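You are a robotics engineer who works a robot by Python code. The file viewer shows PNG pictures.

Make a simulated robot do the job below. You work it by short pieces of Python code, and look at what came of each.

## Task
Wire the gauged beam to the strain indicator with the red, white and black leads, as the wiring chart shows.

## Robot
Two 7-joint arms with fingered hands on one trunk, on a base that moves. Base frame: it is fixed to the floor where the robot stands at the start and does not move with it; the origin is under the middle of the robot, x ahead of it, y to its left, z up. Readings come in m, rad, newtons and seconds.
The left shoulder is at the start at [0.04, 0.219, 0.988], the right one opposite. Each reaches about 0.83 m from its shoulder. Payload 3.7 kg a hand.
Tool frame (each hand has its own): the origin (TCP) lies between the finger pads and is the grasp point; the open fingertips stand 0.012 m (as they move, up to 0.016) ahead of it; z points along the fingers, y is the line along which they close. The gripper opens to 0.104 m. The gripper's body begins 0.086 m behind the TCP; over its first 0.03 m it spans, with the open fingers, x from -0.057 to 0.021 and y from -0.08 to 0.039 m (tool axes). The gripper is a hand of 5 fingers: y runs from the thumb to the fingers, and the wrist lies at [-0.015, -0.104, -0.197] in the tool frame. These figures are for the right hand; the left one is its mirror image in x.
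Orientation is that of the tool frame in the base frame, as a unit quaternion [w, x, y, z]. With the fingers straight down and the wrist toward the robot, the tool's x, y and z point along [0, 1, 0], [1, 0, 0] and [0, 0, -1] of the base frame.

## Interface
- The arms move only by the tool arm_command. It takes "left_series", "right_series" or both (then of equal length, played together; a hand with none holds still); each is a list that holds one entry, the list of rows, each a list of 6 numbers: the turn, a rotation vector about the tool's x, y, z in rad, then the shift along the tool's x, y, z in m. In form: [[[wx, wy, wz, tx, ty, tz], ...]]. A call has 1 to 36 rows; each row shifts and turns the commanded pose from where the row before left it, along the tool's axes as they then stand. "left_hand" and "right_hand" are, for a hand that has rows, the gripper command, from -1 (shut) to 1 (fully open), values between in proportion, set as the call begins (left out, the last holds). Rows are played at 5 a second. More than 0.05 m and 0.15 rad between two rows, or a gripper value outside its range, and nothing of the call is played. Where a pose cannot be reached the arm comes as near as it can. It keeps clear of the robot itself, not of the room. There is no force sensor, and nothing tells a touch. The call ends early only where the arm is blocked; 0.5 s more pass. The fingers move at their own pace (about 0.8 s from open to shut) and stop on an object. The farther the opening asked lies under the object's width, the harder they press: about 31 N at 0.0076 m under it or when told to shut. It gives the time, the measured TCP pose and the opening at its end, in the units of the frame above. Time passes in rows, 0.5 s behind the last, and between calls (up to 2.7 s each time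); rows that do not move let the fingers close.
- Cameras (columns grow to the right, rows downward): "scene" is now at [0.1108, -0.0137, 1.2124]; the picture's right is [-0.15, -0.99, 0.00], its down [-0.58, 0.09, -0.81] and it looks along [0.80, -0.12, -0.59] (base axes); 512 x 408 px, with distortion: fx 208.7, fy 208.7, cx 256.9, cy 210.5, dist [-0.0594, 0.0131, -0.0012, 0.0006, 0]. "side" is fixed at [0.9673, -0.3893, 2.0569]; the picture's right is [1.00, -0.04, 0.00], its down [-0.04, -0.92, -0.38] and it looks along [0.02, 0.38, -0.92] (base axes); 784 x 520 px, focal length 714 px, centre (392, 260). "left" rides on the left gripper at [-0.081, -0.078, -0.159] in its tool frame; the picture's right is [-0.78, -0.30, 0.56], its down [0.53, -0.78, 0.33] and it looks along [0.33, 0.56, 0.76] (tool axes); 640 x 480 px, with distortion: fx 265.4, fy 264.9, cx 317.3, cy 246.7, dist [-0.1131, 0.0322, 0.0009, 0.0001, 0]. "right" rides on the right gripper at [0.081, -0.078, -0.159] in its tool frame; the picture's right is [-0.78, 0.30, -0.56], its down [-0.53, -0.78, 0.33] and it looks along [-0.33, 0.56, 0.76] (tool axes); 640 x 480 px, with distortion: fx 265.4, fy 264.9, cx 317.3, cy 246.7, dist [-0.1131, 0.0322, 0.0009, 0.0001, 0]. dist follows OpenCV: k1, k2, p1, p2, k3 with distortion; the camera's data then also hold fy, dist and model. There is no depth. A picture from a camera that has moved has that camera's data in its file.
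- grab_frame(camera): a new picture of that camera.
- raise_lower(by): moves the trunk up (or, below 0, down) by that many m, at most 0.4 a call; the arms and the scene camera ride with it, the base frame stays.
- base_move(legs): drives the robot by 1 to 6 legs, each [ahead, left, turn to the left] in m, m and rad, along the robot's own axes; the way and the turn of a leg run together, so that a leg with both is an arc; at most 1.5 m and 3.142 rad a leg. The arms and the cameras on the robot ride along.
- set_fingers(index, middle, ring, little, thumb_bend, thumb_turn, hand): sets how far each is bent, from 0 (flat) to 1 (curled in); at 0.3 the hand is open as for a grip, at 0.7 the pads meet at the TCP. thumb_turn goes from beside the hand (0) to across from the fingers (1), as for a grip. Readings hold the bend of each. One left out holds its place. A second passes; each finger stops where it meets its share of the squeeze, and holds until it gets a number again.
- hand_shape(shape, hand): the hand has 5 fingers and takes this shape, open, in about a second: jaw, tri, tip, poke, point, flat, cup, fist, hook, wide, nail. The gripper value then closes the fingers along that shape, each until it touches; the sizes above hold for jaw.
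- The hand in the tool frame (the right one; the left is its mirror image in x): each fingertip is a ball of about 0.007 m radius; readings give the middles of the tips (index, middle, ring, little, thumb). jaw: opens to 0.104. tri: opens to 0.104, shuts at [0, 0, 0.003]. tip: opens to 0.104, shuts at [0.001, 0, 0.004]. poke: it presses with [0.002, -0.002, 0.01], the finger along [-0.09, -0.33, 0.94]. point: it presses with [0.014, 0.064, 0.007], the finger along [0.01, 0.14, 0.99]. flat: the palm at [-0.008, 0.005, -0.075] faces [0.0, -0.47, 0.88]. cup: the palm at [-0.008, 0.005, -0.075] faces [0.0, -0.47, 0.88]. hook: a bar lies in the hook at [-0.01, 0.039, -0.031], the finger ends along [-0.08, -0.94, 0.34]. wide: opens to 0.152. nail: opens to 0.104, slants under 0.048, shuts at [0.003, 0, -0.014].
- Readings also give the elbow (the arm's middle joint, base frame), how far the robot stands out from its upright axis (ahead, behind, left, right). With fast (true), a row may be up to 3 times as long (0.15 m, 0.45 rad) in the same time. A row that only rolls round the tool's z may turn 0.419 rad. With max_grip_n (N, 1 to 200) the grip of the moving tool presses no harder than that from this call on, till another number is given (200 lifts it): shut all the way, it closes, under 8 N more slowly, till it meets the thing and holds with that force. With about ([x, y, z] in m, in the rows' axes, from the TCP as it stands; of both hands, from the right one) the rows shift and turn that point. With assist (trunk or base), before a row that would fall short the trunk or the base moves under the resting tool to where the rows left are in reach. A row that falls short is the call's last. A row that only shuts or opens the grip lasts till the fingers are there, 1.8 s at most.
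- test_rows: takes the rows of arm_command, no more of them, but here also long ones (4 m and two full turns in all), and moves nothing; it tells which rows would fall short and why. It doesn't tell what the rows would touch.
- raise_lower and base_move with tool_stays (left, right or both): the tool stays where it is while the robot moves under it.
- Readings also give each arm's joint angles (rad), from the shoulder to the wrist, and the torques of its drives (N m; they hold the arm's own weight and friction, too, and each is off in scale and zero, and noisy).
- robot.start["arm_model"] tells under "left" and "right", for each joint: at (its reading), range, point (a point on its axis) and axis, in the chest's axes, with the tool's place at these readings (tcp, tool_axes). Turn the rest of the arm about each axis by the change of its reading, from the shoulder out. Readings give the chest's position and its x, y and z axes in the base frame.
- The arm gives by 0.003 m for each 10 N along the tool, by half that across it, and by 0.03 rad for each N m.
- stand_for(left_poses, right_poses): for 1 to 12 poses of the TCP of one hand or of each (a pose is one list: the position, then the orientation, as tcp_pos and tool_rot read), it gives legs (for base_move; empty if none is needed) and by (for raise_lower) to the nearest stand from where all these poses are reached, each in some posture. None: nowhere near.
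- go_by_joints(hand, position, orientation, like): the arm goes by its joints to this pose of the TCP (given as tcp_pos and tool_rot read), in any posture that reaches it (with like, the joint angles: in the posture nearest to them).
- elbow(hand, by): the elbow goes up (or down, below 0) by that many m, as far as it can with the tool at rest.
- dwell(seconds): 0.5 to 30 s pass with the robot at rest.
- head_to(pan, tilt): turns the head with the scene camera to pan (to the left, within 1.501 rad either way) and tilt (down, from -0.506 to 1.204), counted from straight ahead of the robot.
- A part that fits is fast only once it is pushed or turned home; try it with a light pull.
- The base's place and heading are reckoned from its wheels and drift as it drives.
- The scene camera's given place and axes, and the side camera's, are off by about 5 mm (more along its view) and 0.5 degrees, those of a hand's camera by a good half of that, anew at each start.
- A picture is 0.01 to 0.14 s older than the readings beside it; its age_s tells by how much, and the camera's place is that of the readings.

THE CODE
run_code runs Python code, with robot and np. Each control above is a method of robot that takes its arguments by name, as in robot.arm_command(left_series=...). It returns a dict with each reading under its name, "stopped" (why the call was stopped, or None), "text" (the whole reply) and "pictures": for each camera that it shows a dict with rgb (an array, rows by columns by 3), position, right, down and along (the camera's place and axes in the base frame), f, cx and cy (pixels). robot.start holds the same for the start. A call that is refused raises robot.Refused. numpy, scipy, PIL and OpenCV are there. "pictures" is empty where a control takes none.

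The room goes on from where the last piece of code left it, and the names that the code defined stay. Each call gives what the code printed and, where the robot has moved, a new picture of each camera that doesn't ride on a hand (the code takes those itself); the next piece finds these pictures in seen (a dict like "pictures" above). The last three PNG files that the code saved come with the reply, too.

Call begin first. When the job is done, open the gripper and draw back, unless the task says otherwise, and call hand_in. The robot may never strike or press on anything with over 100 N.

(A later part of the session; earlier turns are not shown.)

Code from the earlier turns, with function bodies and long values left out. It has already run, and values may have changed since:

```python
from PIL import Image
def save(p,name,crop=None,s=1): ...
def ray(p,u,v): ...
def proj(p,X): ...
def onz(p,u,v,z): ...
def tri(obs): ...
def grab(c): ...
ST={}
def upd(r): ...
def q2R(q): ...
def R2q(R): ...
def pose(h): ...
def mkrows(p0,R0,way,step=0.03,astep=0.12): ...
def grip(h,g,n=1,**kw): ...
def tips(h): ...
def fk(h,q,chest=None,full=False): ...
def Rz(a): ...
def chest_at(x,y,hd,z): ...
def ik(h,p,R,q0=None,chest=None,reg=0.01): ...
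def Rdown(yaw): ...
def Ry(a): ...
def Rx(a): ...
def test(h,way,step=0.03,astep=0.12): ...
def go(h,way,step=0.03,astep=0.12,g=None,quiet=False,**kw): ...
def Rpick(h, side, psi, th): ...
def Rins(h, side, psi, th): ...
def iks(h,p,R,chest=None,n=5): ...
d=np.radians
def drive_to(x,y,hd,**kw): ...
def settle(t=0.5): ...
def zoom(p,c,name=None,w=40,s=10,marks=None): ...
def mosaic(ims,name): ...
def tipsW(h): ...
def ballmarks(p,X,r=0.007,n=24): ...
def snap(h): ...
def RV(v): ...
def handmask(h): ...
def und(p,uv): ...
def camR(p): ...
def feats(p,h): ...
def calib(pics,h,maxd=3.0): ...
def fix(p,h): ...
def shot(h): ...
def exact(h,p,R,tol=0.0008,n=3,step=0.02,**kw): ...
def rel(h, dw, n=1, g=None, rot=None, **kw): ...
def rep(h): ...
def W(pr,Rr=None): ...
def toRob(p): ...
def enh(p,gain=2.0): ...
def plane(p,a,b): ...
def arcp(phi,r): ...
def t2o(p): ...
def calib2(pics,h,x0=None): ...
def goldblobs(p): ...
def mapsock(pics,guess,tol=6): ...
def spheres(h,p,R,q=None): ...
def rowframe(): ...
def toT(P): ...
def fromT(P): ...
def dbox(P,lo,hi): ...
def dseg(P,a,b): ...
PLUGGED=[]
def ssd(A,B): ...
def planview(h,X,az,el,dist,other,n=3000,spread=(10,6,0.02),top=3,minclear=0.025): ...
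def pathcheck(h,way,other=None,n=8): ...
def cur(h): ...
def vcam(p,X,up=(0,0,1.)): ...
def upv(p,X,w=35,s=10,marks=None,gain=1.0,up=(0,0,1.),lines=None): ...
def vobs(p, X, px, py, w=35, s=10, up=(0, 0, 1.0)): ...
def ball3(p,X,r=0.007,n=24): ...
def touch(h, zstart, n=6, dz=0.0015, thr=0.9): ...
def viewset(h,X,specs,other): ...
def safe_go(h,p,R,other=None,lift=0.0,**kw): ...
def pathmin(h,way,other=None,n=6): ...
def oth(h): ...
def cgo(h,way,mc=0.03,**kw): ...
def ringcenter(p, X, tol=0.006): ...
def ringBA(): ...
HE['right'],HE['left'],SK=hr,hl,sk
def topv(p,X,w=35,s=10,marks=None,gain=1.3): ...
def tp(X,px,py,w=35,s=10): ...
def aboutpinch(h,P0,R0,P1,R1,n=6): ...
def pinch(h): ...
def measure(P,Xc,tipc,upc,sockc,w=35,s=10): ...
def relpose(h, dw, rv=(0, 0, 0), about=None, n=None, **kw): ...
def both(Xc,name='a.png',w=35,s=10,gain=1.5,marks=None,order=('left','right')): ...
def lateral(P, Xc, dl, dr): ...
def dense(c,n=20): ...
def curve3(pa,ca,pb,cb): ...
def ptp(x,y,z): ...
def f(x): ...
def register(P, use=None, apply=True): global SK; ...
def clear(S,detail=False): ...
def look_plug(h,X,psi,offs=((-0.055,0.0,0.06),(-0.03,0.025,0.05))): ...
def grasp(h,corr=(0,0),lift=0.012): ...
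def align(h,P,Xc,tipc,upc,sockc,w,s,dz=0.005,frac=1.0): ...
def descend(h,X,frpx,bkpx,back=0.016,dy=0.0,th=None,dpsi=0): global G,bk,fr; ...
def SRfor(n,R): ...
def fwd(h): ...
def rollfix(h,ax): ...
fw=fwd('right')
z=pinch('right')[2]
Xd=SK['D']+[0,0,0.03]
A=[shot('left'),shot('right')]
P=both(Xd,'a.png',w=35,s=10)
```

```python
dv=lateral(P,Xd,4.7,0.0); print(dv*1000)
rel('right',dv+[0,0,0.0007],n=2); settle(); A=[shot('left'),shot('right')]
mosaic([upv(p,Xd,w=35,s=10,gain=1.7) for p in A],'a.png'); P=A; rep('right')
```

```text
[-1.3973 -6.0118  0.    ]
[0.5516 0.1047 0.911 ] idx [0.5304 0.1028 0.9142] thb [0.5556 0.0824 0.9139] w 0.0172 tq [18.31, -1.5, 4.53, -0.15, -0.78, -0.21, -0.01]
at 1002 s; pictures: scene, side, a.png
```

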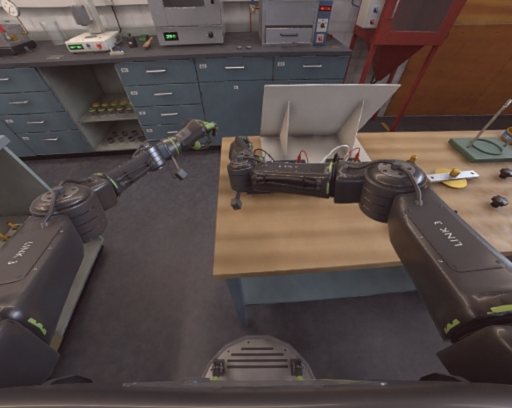

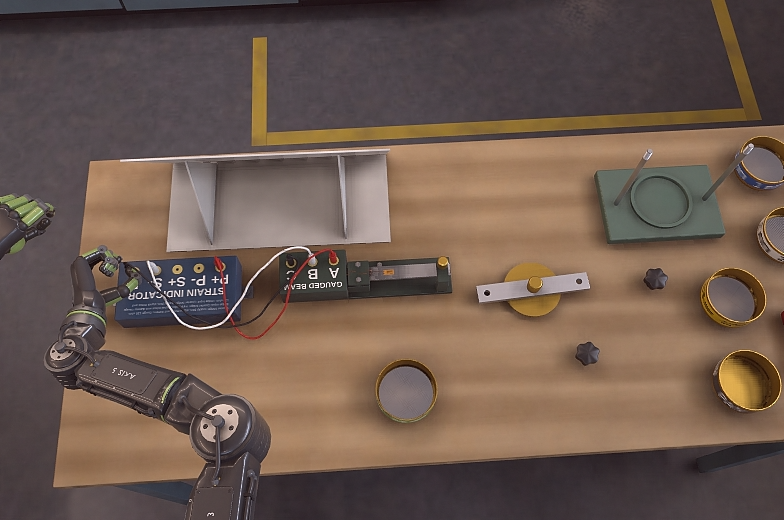

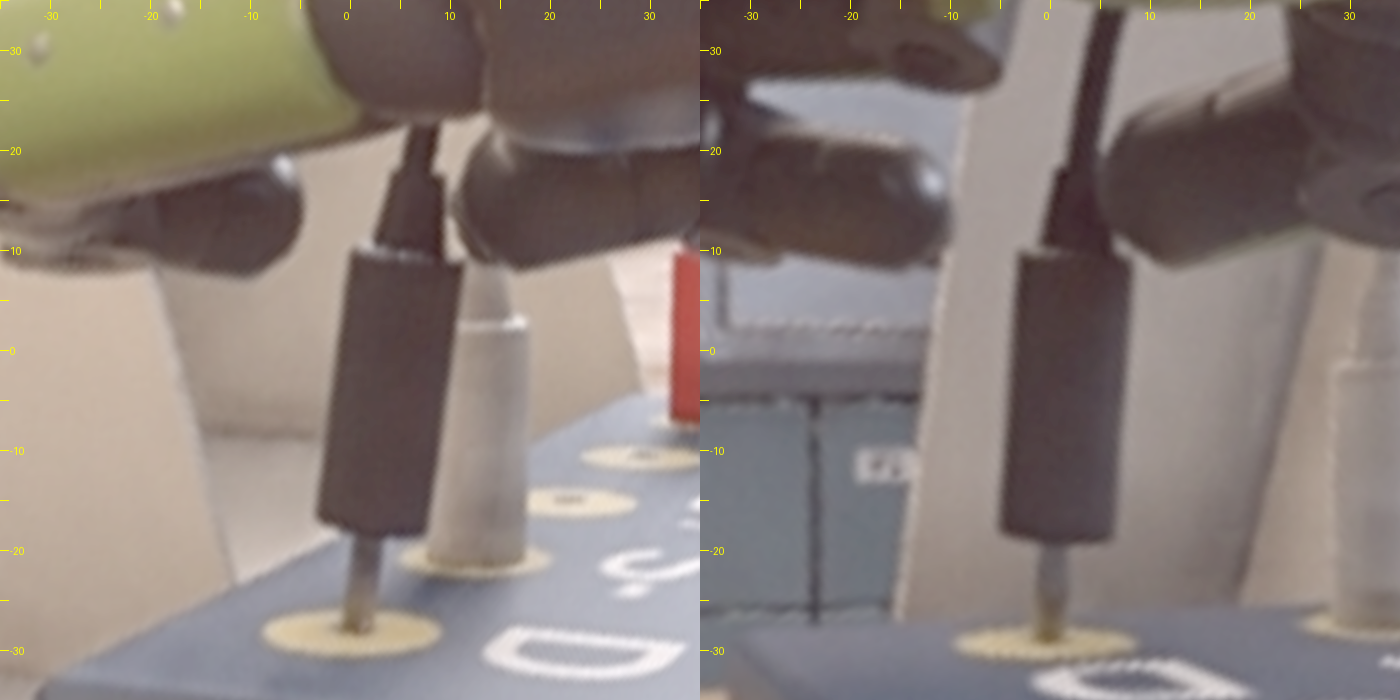

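```python
dv=lateral(P,Xd,0.0,1.1); print(dv*1000)
rel('right',dv+[0,0,0.0007]); grip('right',-1,n=5,max_grip_n=6); rep('right')
P=both(Xd,'a.png',w=35,s=10,gain=1.7)
```

```text
[1.2799 0.6615 0.    ]
[0.5529 0.1053 0.9122] idx [0.5396 0.0983 0.9133] thb [0.5541 0.0853 0.9171] w 0.0031 tq [17.13, -1.28, 4.19, -0.46, -0.53, -0.2, 0.04]
at 1005 s; pictures: scene, side, a.png
```

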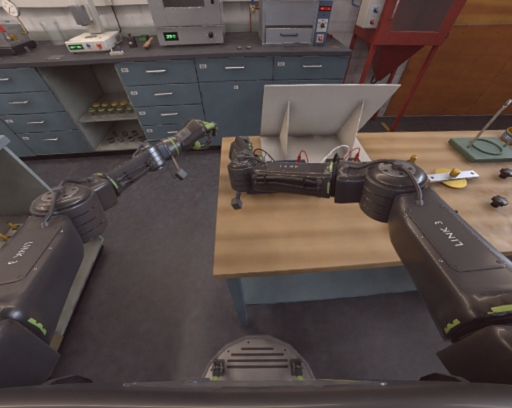

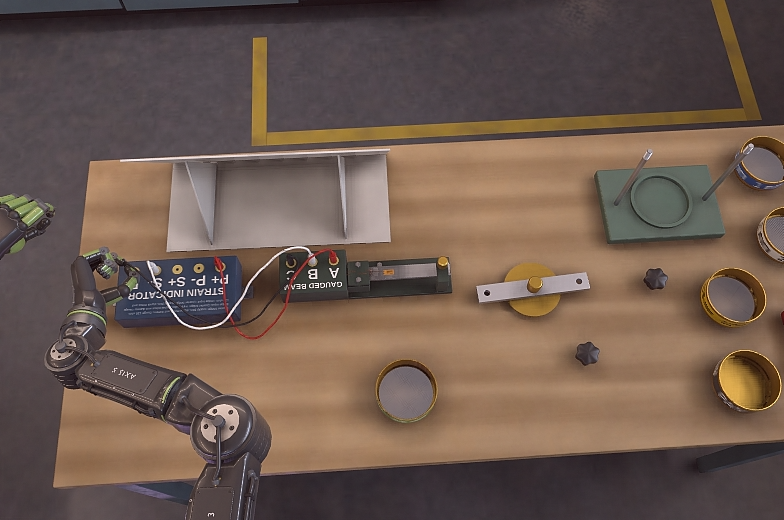

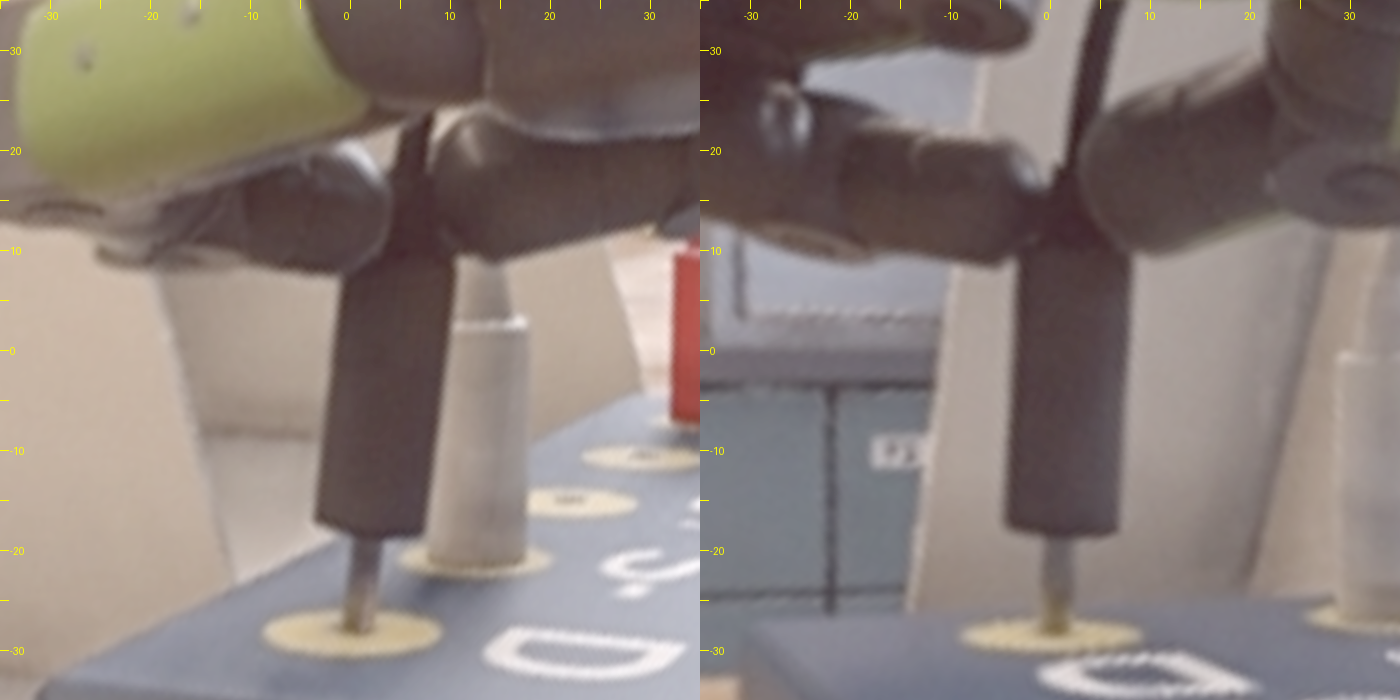

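```python
dv=lateral(P,Xd,-5.2,-2.3); print(dv*1000)
rel('right',dv,n=4); rep('right')
P=both(Xd,'a.png',w=35,s=10,gain=1.7)
```

```text
[-1.1945  5.2367  0.    ]
[0.5532 0.1105 0.9116] idx [0.5391 0.1026 0.9129] thb [0.5545 0.0915 0.9155] w 0.0038 tq [17.16, -0.65, 4.33, -0.23, -0.62, 0.01, 0.09]
at 1006 s; pictures: scene, side, a.png
```

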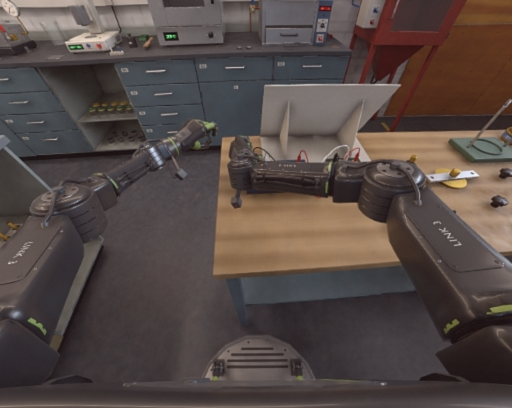

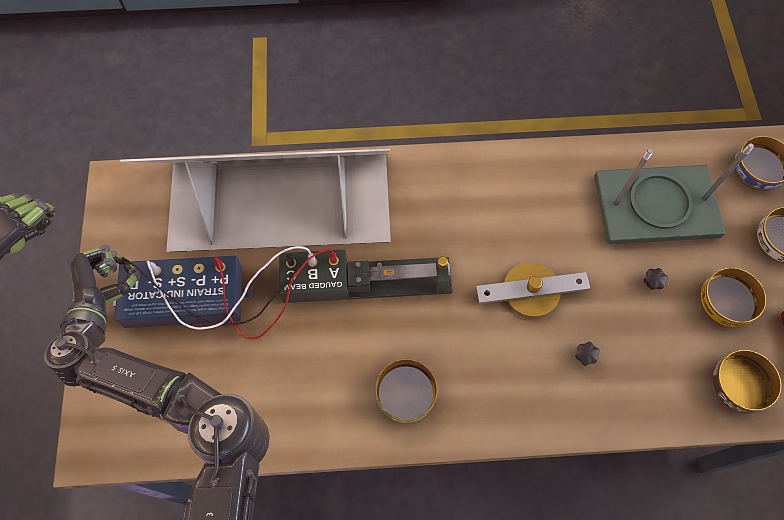

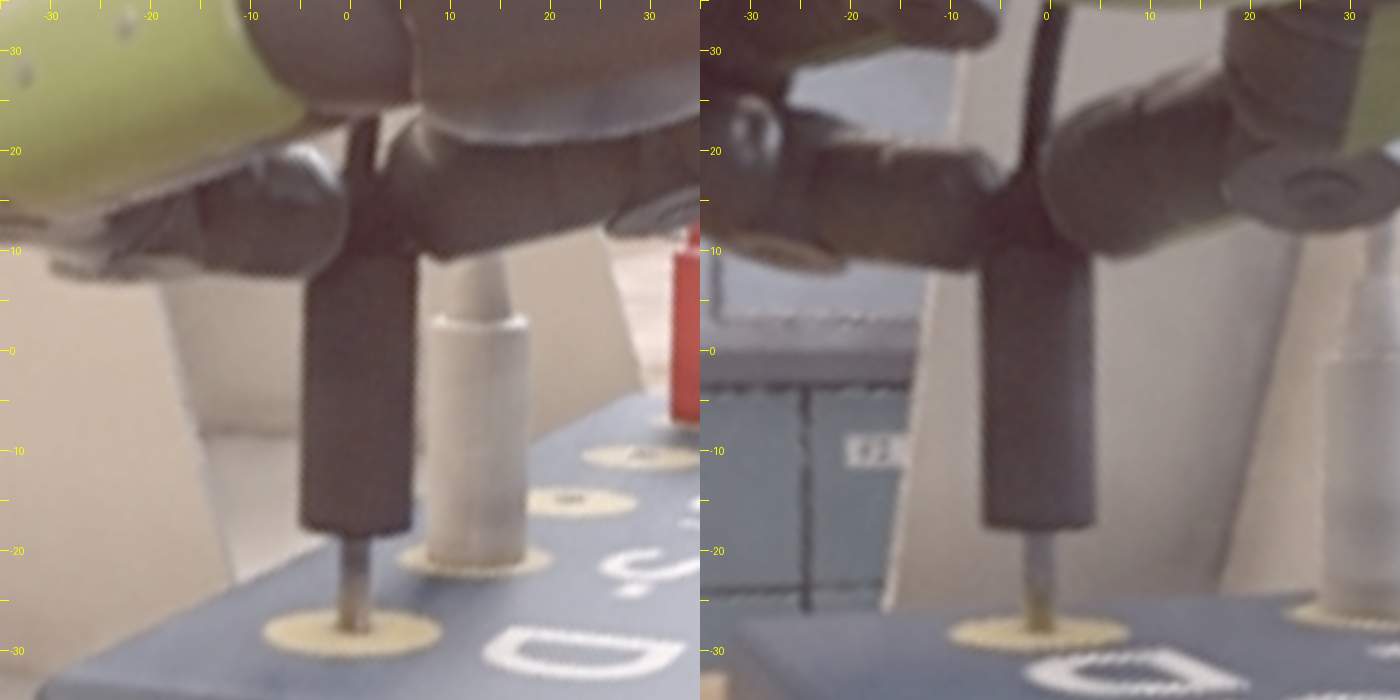

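```python
dv=lateral(P,Xd,-0.7,0.4); print(dv*1000)
rel('right',dv); grip('right',-1,n=1,max_grip_n=8); rep('right')
for i in range(3):
    if ST['right_grip_width']<0.0006: print('slipped'); break
    rel('right',[0,0,-0.003]); rep('right')
    if ST['right_joint torques'][0]<18.2-0.6*14: break
P=both(Xd,'a.png',w=35,s=10,gain=1.7)
```

```text
[0.687  1.1435 0.    ]
[0.552  0.1128 0.9114] idx [0.5385 0.1057 0.912 ] thb [0.5531 0.0934 0.9144] w 0.0026 tq [18.7, -0.85, 4.54, -0.15, -0.89, -0.17, 0.1]
[0.553  0.1116 0.9106] idx [0.5395 0.1045 0.9112] thb [0.5539 0.0921 0.9141] w 0.0013 tq [16.23, -1.59, 3.74, -0.18, -0.27, 0.22, 0.14]
[0.5534 0.1118 0.9087] idx [0.5398 0.1047 0.9094] thb [0.5533 0.0936 0.9121] w 0.0013 tq [15.84, -1.45, 3.84, 0.17, -0.41, 0.11, 0.22]
[0.553  0.1128 0.9063] idx [0.5395 0.1057 0.9069] thb [0.5529 0.0946 0.9097] w 0.0013 tq [14.6, -1.62, 3.35, 0.03, -0.02, 0.27, 0.22]
at 1009 s; pictures: scene, side, a.png
```

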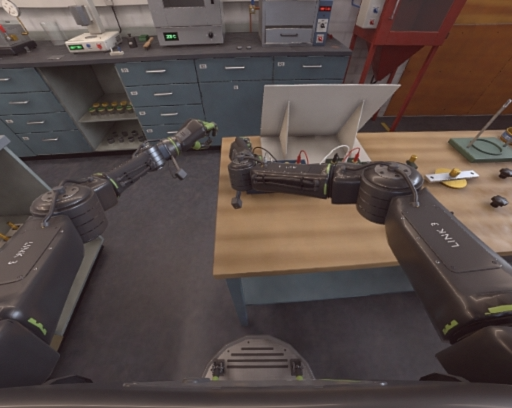

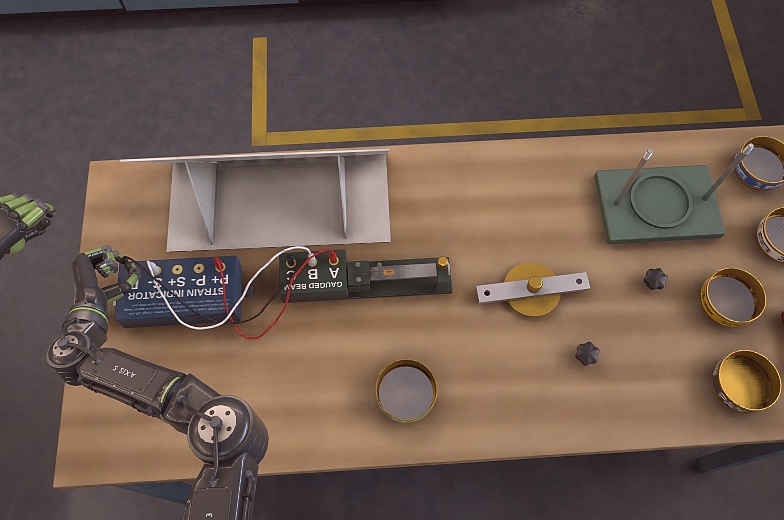

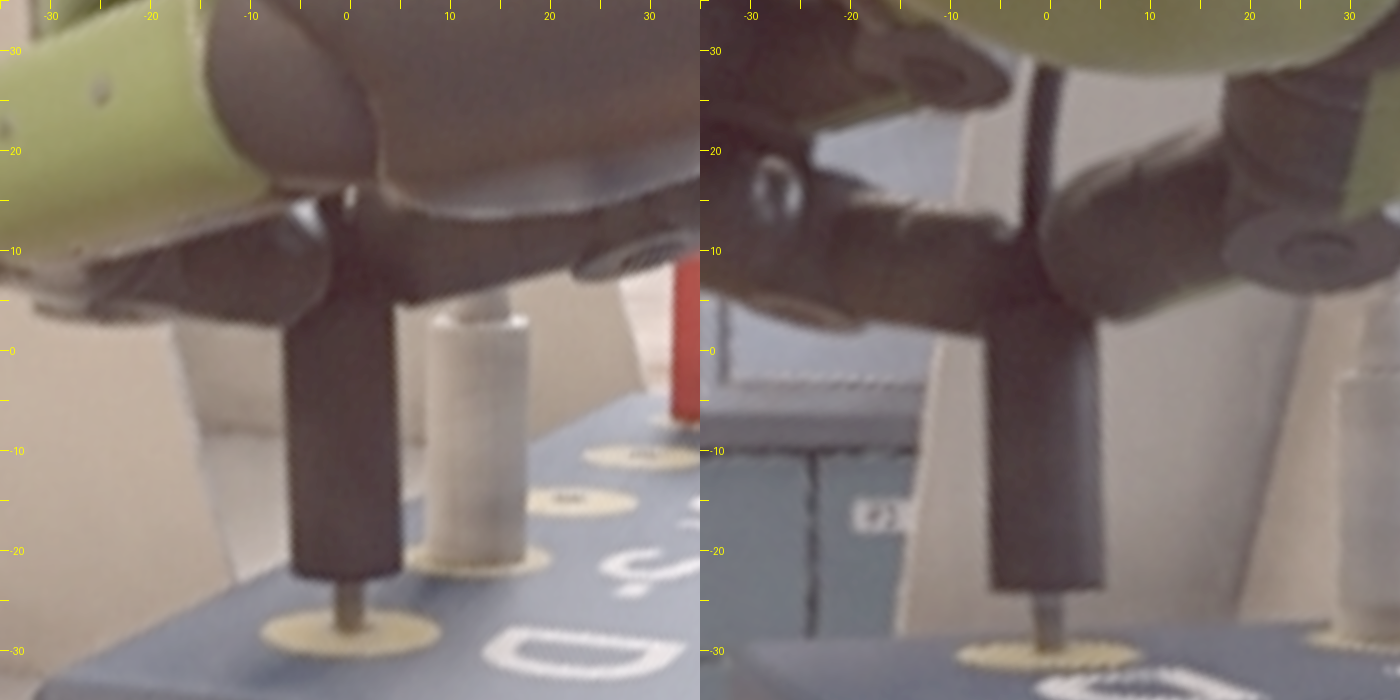

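```python
dv=lateral(P,Xd,1.1,0.9); print(dv*1000)
rel('right',dv); rep('right')
for i in range(5):
    if ST['right_grip_width']<0.0003: print('slipped'); break
    rel('right',[0,0,-0.0026]); rep('right')
    if ST['right_joint torques'][0]<18.2-0.6*15: break
P=both(Xd,'a.png',w=35,s=10,gain=1.7)
```

```text
[ 0.7193 -0.8661  0.    ]
[0.5536 0.1114 0.9059] idx [0.5401 0.1043 0.9065] thb [0.5536 0.0932 0.9093] w 0.0013 tq [14.19, -0.66, 3.14, 0.1, 0.0, -0.02, 0.26]
[0.5533 0.1124 0.9054] idx [0.5398 0.1052 0.906 ] thb [0.5533 0.0942 0.9088] w 0.0013 tq [12.47, -0.82, 2.59, 0.18, 0.36, 0.12, 0.36]
[0.5523 0.1118 0.9046] idx [0.5388 0.1047 0.9052] thb [0.5529 0.0929 0.909 ] w 0.0014 tq [11.05, -0.97, 2.01, 0.06, 0.66, 0.26, 0.33]
[0.5537 0.1135 0.9007] idx [0.5402 0.1063 0.9013] thb [0.553  0.096  0.9041] w 0.0013 tq [12.49, -0.97, 2.18, 0.07, 0.49, -0.12, 0.34]
[0.5532 0.1107 0.8991] idx [0.5397 0.1036 0.8997] thb [0.5525 0.0932 0.9024] w 0.0013 tq [10.3, -0.5, 1.91, -0.09, 0.94, 0.33, 0.35]
[0.553  0.1108 0.8987] idx [0.5395 0.1037 0.8993] thb [0.5534 0.0927 0.9034] w 0.0017 tq [7.65, -1.51, 0.91, 0.11, 1.56, 0.71, 0.56]
at 1012 s; pictures: scene, side, a.png
```

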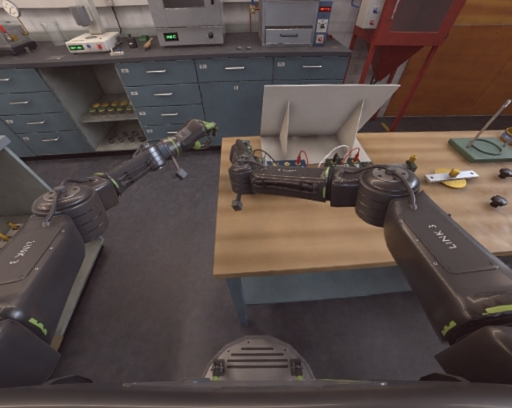

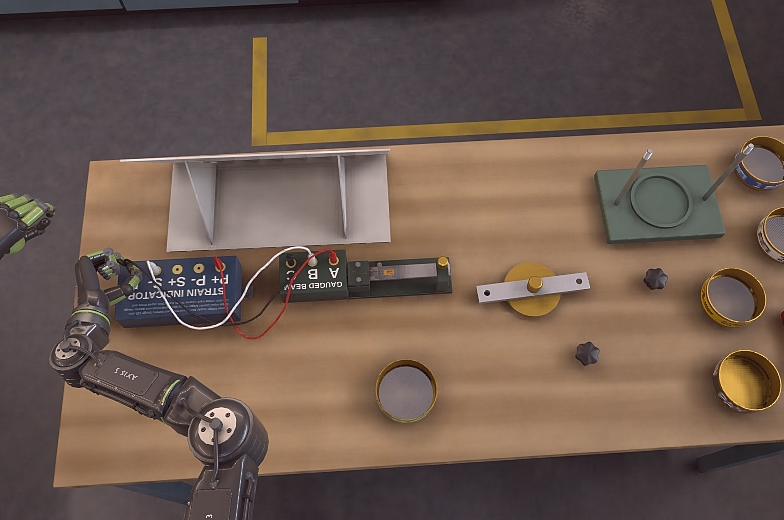

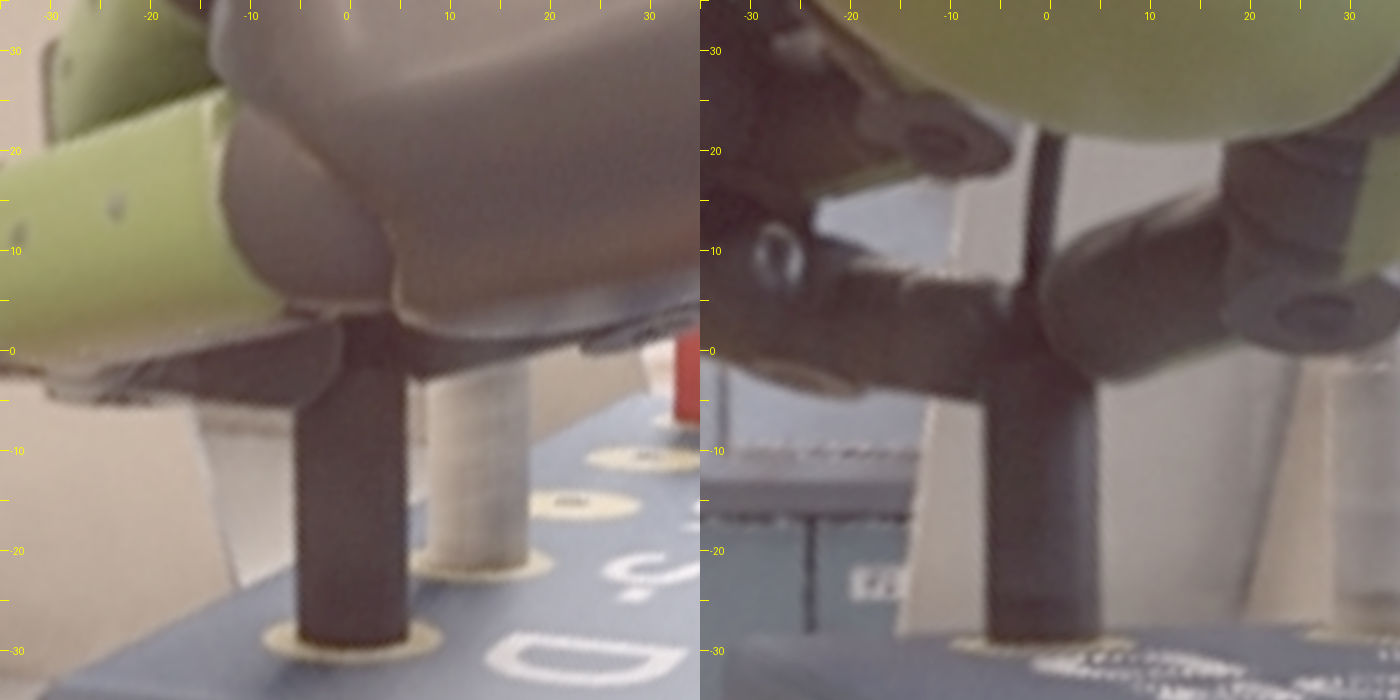

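```python
h='right'
rel(h,[0,0,0.0105],n=3); rep(h)
for i in range(2):
    rel(h,[0,0,0.0017]); rep(h)
rel(h,[0,0,-0.002]); grip(h,-0.65,n=3,max_grip_n=5); rep(h)
rel(h,[0,0,0.003]-0.018*fw+[-0.002,0,0],n=3); rel(h,[0,0,0.012]-0.04*fw+[-0.012,0,0],n=4); rep(h)
P=[shot('left'),shot('right')]
mosaic([upv(p,Xd,w=50,s=7,gain=1.5) for p in P],'a.png'); save(P[1],'b.png',s=1.5)
PLUGGED.append('D')
```

```text
[0.5527 0.1119 0.9005] idx [0.5392 0.1048 0.9011] thb [0.5524 0.0932 0.9042] w 0.0014 tq [17.34, -0.67, 4.0, 0.55, -0.36, -0.29, 0.03]
[0.5552 0.1104 0.9008] idx [0.5416 0.1033 0.9014] thb [0.5545 0.0925 0.9039] w 0.0011 tq [20.49, -0.85, 5.5, 0.09, -1.22, -0.54, -0.16]
[0.5551 0.1113 0.904 ] idx [0.5426 0.1027 0.9053] thb [0.5532 0.0939 0.9073] w 0.0 tq [16.93, -0.85, 4.15, -0.24, -0.71, -0.19, 0.08]
[0.5528 0.1112 0.9014] idx [0.5307 0.1104 0.9035] thb [0.557  0.0897 0.9048] w 0.0195 tq [18.27, -0.85, 4.43, 0.29, -0.77, -0.17, 0.04]
[0.5053 0.0639 0.9163] idx [0.4832 0.0631 0.9184] thb [0.5095 0.0424 0.9197] w 0.0191 tq [17.09, -1.59, 4.68, -0.26, -0.78, -0.11, -0.09]
at 1019 s; pictures: scene, side, a.png, b.png
```

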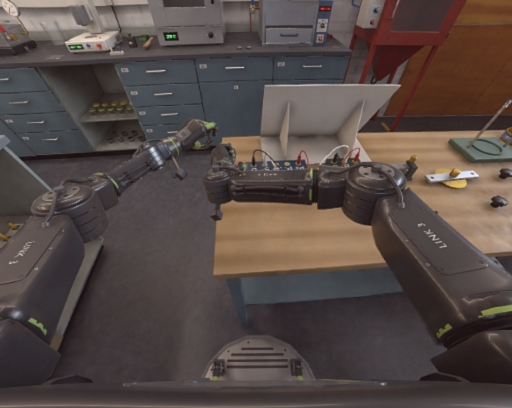

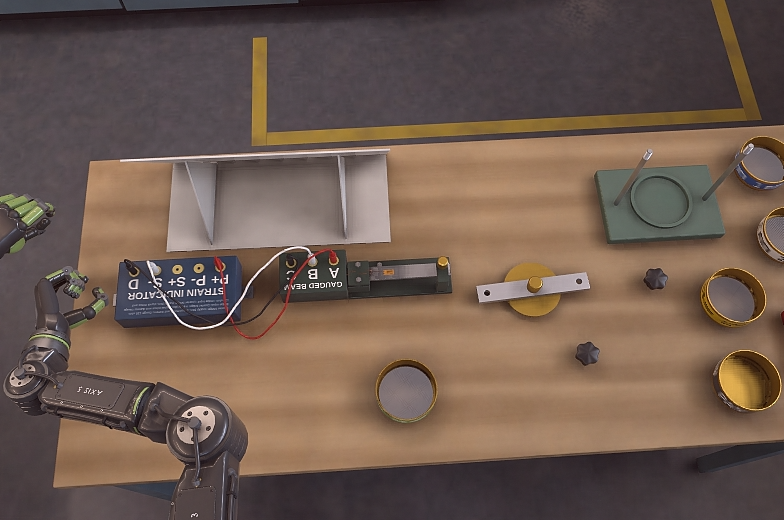

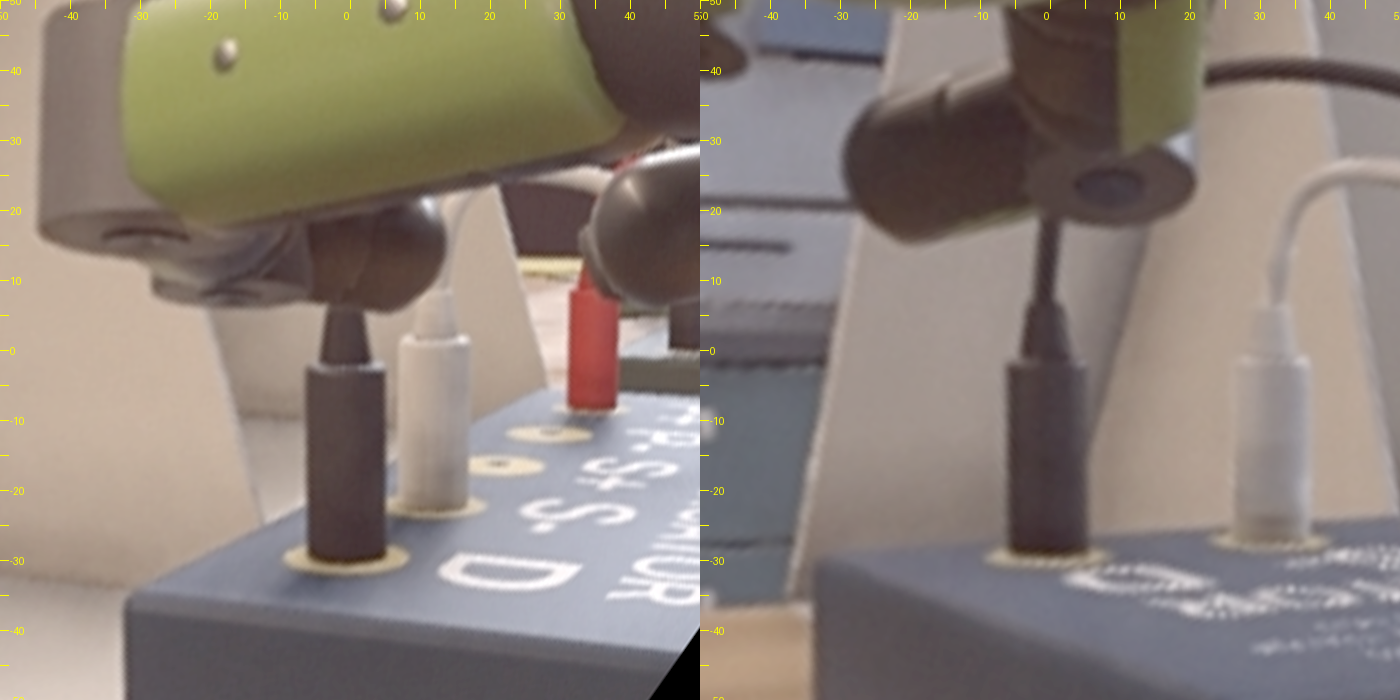

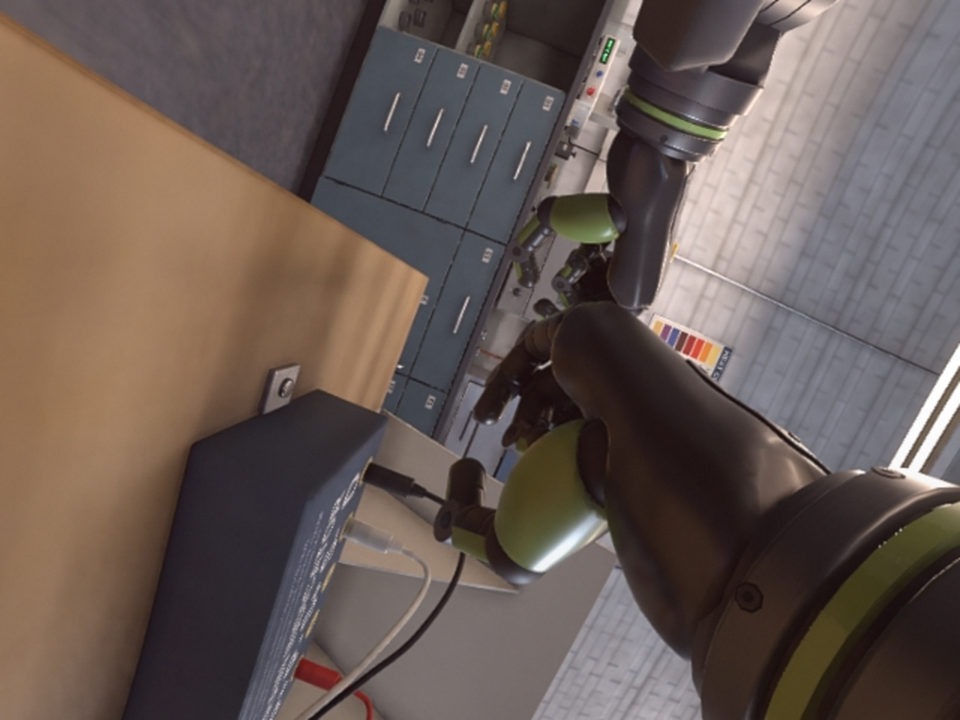

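```python
h='right'; p0,R0=pose(h); R1=Rins(h,'i',d(70),d(28))
cgo('left',[(pose('left')[0]+[-0.08,-0.08,0.03],pose('left')[1])],quiet=True)
cgo(h,[(p0+[0,-0.04,0.06],R0),(np.array([0.61,0.0,1.0]),R1)],quiet=True); settle(); A=shot(h)
cgo(h,[(np.array([0.85,0.03,1.0]),R1)],quiet=True); settle(); B=shot(h)
mosaic([upv(A,SK['S+']+[0,0,0.02],w=110,s=5,gain=1.5)],'a.png'); mosaic([upv(B,SK['B']+[-0.02,0,0.02],w=90,s=6,gain=1.5)],'b.png')
```

```text
left at [0.3332 0.1058 0.953 ] err [0.006  0.0003 0.001 ] 0.003 q [1.271, 0.859, -1.539, 1.145, 0.41, 0.574, 0.737] elbow [0.12, -0.3292, 1.0587]
at 1027 s; pictures: scene, side, a.png, b.png
```

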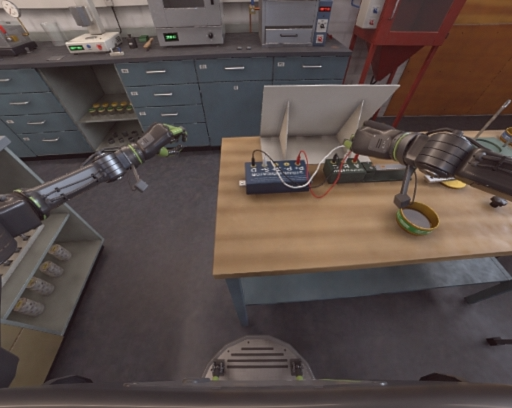

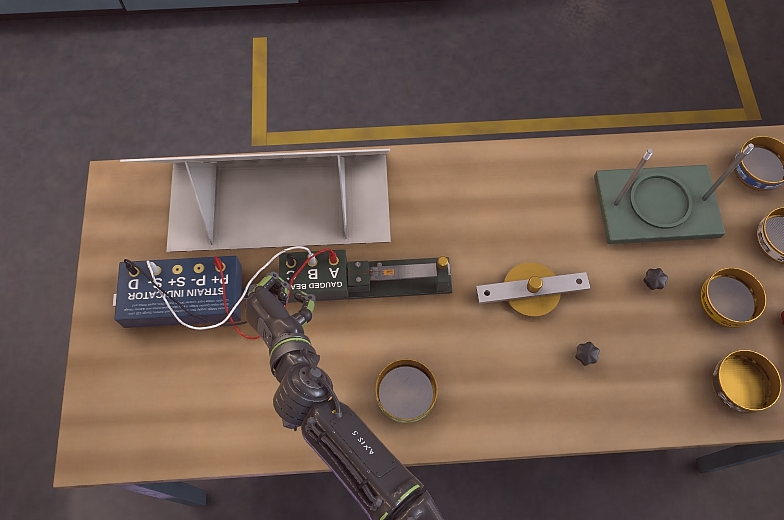

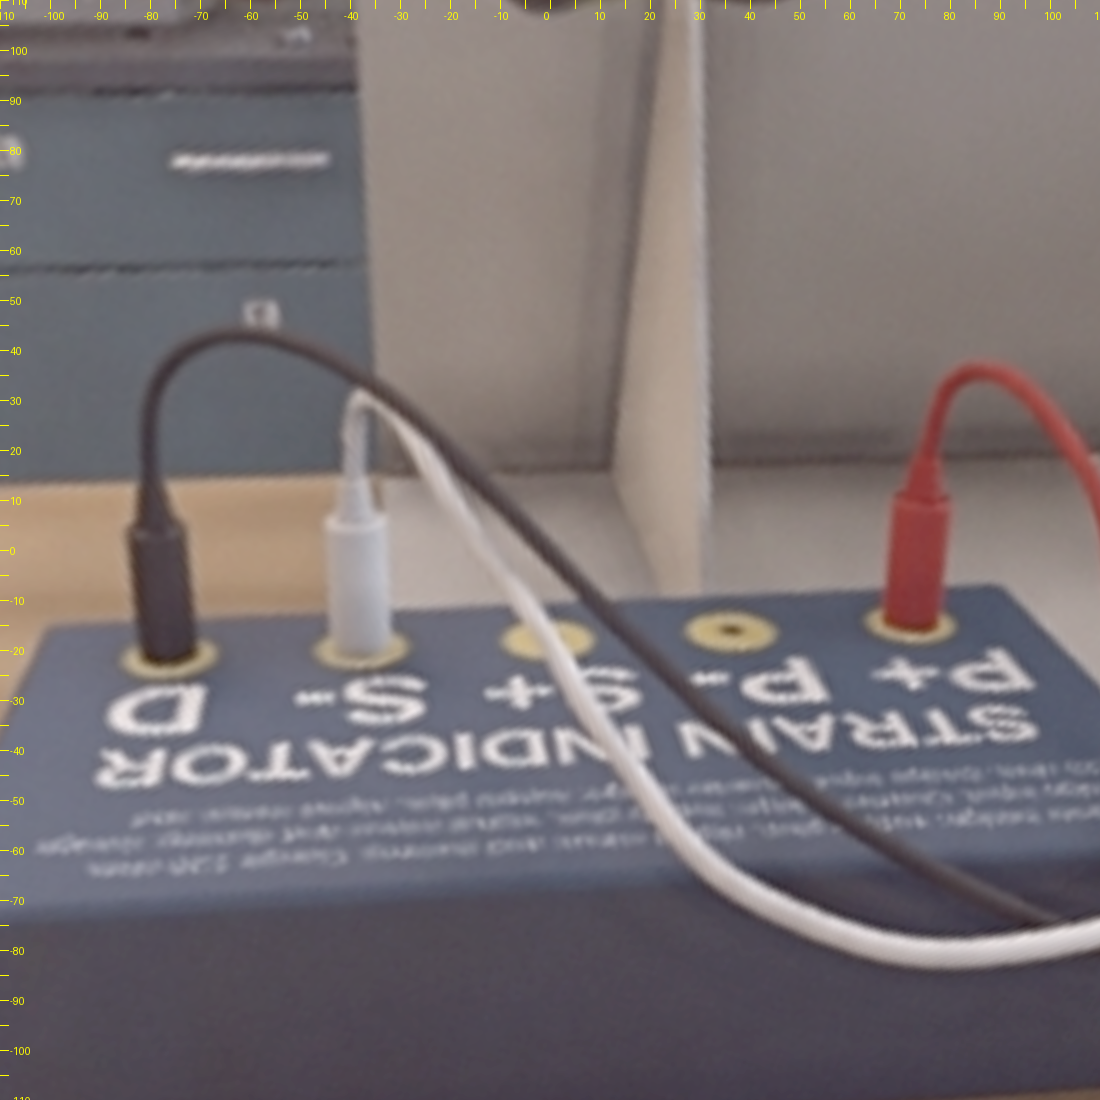

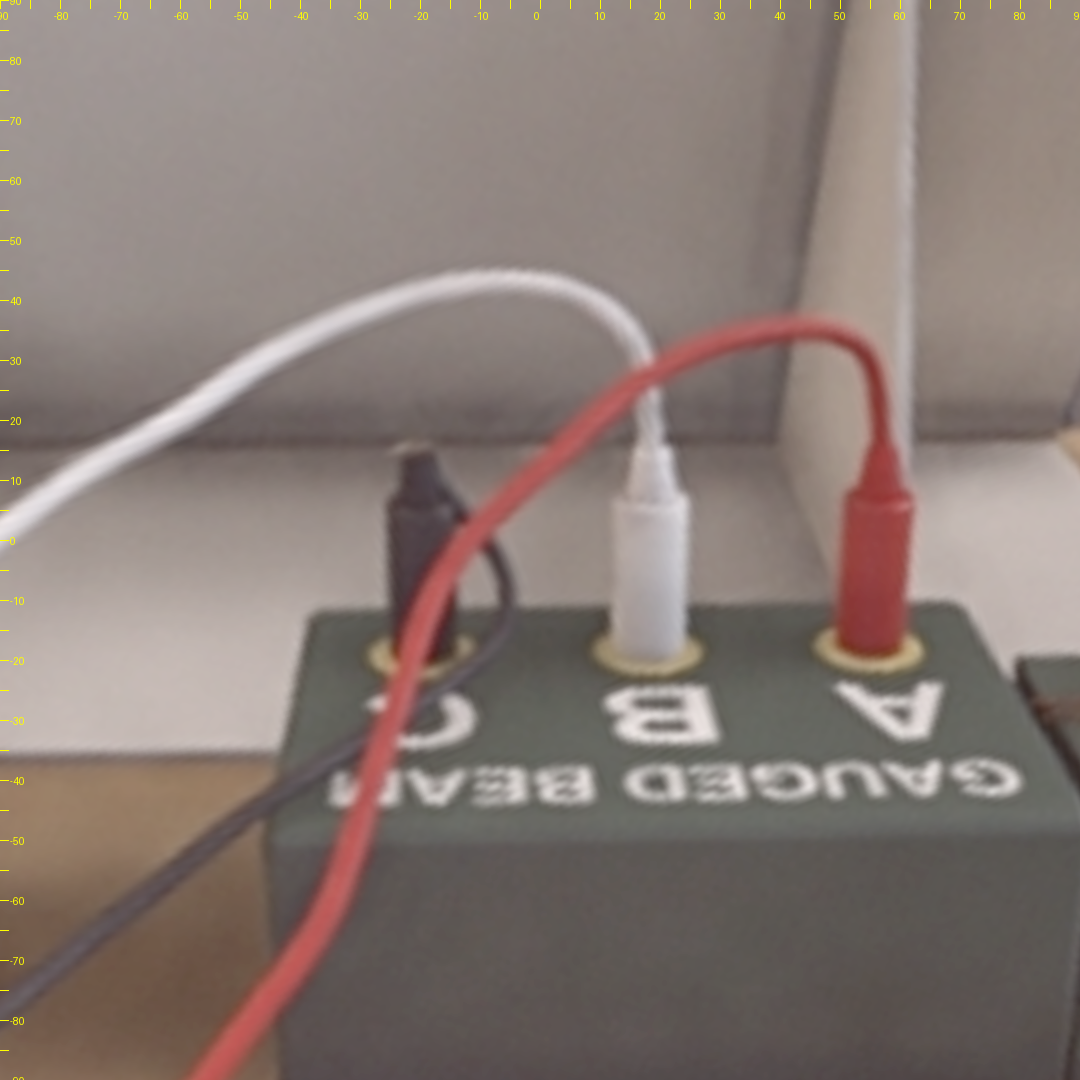

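```python
cgo('right',[(np.array([0.86,-0.10,1.06]),R1)],quiet=True)
cgo('left',[(np.array([0.25,-0.02,1.02]),pose('left')[1])],quiet=True)
for h in ('left','right'): grip(h,1,n=3)
x,y,hd=ST['robot x, y, heading']
upd(robot.base_move(legs=[[-0.04,0.08,0]])); print(ST['robot x, y, heading'])
cgo('right',[(pose('right')[0]+[0.0,-0.05,0.03],pose('right')[1])],quiet=True)
upd(robot.dwell(seconds=3)); rep('left'); rep('right')
now=robot.grab_frame(camera='side')['pictures']['side']; s0=robot.start['pictures']['side']
im=Image.fromarray(np.vstack([np.asarray(s0['rgb'])[110:500],np.asarray(now['rgb'])[110:500]]).astype(np.uint8)); im.resize((int(im.width*1.6),int(im.height*1.6)),Image.LANCZOS).save('a.png')
```

```text
left at [ 0.2459 -0.0228  1.0209] err [-0.0041 -0.0028  0.0009] 0.0 q [1.375, 1.36, -1.585, 1.604, 0.346, 0.592, 0.866] elbow [0.0449, -0.4618, 1.1111]
[0.4983, -0.6161, 1.599]
SKIP right 0.135 0.534 0.042
[ 0.1674 -0.0628  1.0195] idx [ 0.2006 -0.046   1.0647] thb [ 0.1363 -0.0768  0.9714] w 0.0987 tq [10.71, 2.12, 8.23, 0.11, 0.65, 0.3, 0.23]
[ 0.7784 -0.1449  1.0581] idx [ 0.7241 -0.1234  1.057 ] thb [ 0.8347 -0.1634  1.0568] w 0.0916 tq [6.15, -1.98, 4.11, -0.96, -0.32, 1.01, 0.0]
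at 1048 s; pictures: scene, side, a.png
```

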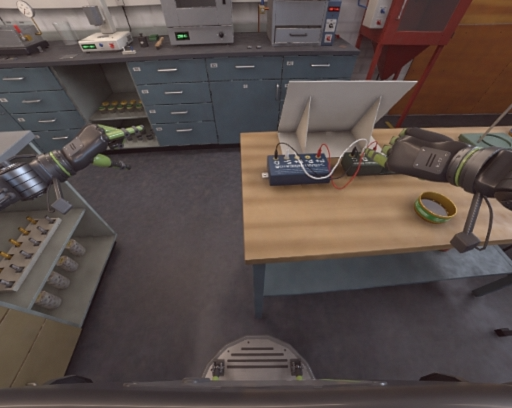

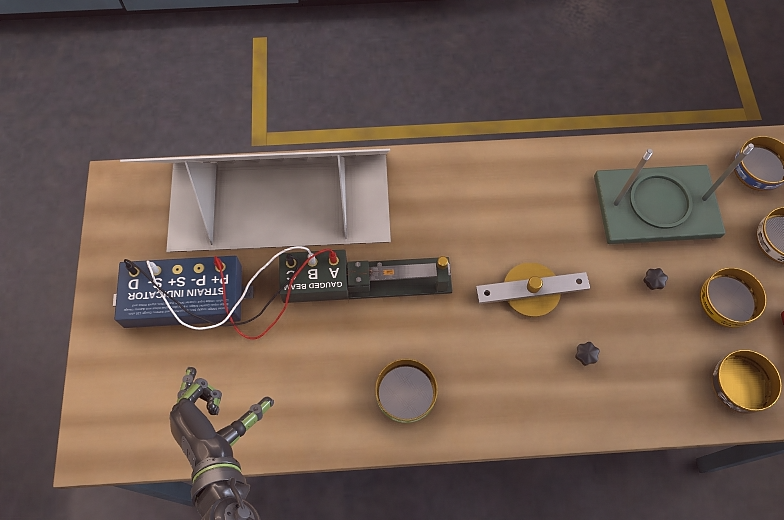

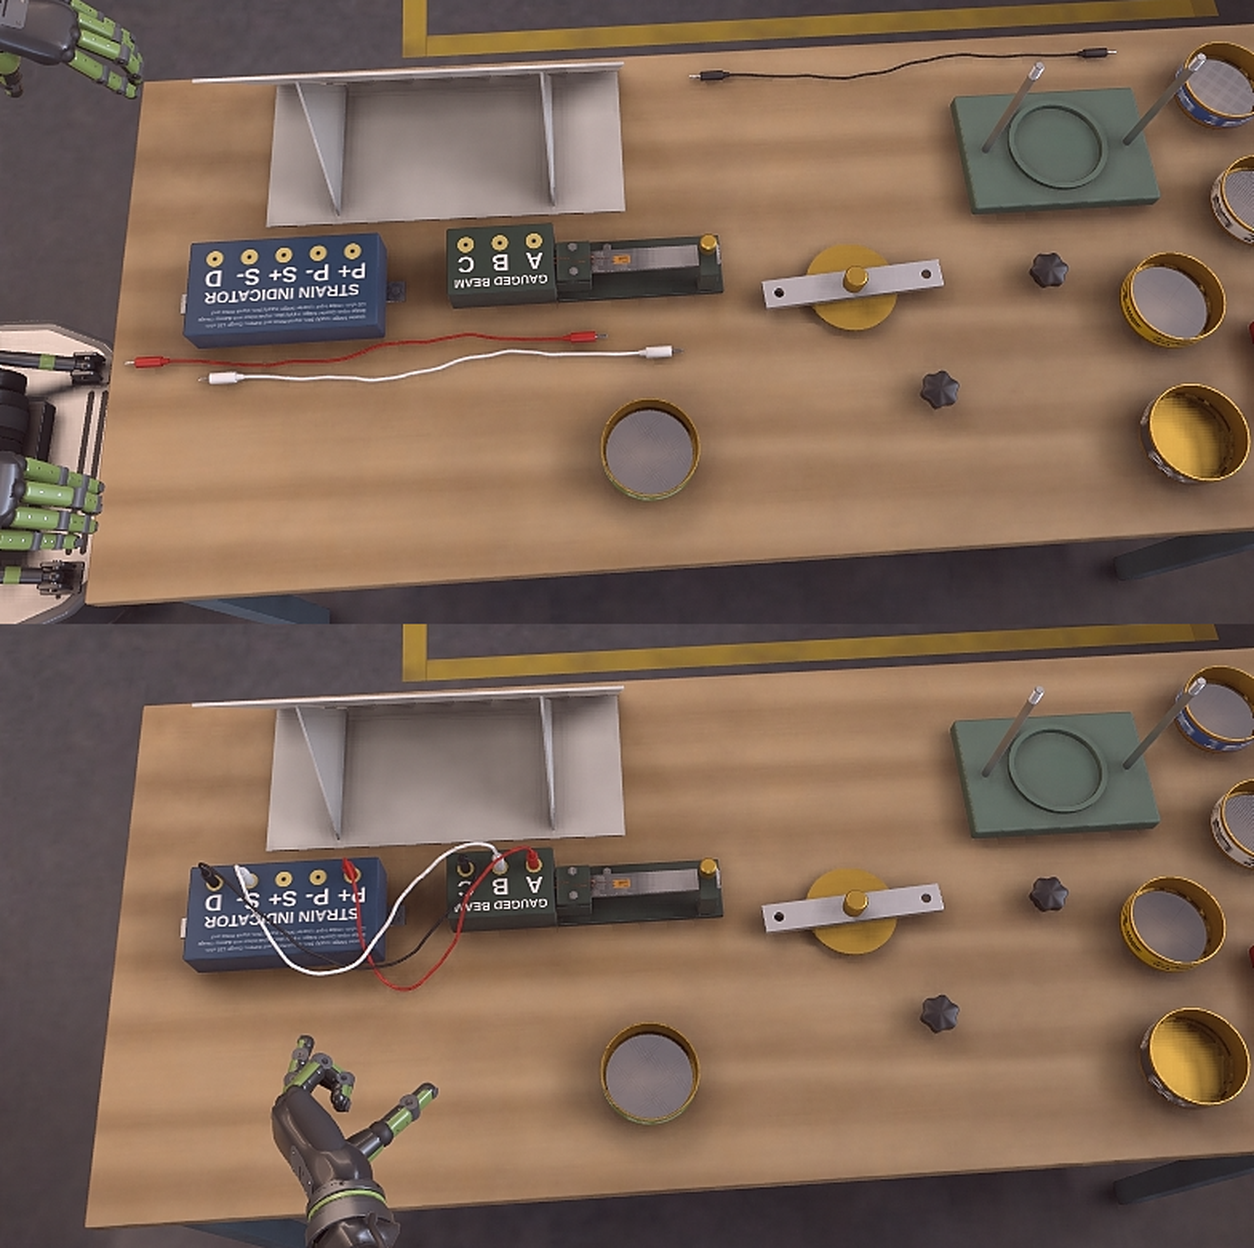

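Request:
hand_in()

```text
Handed in.
```

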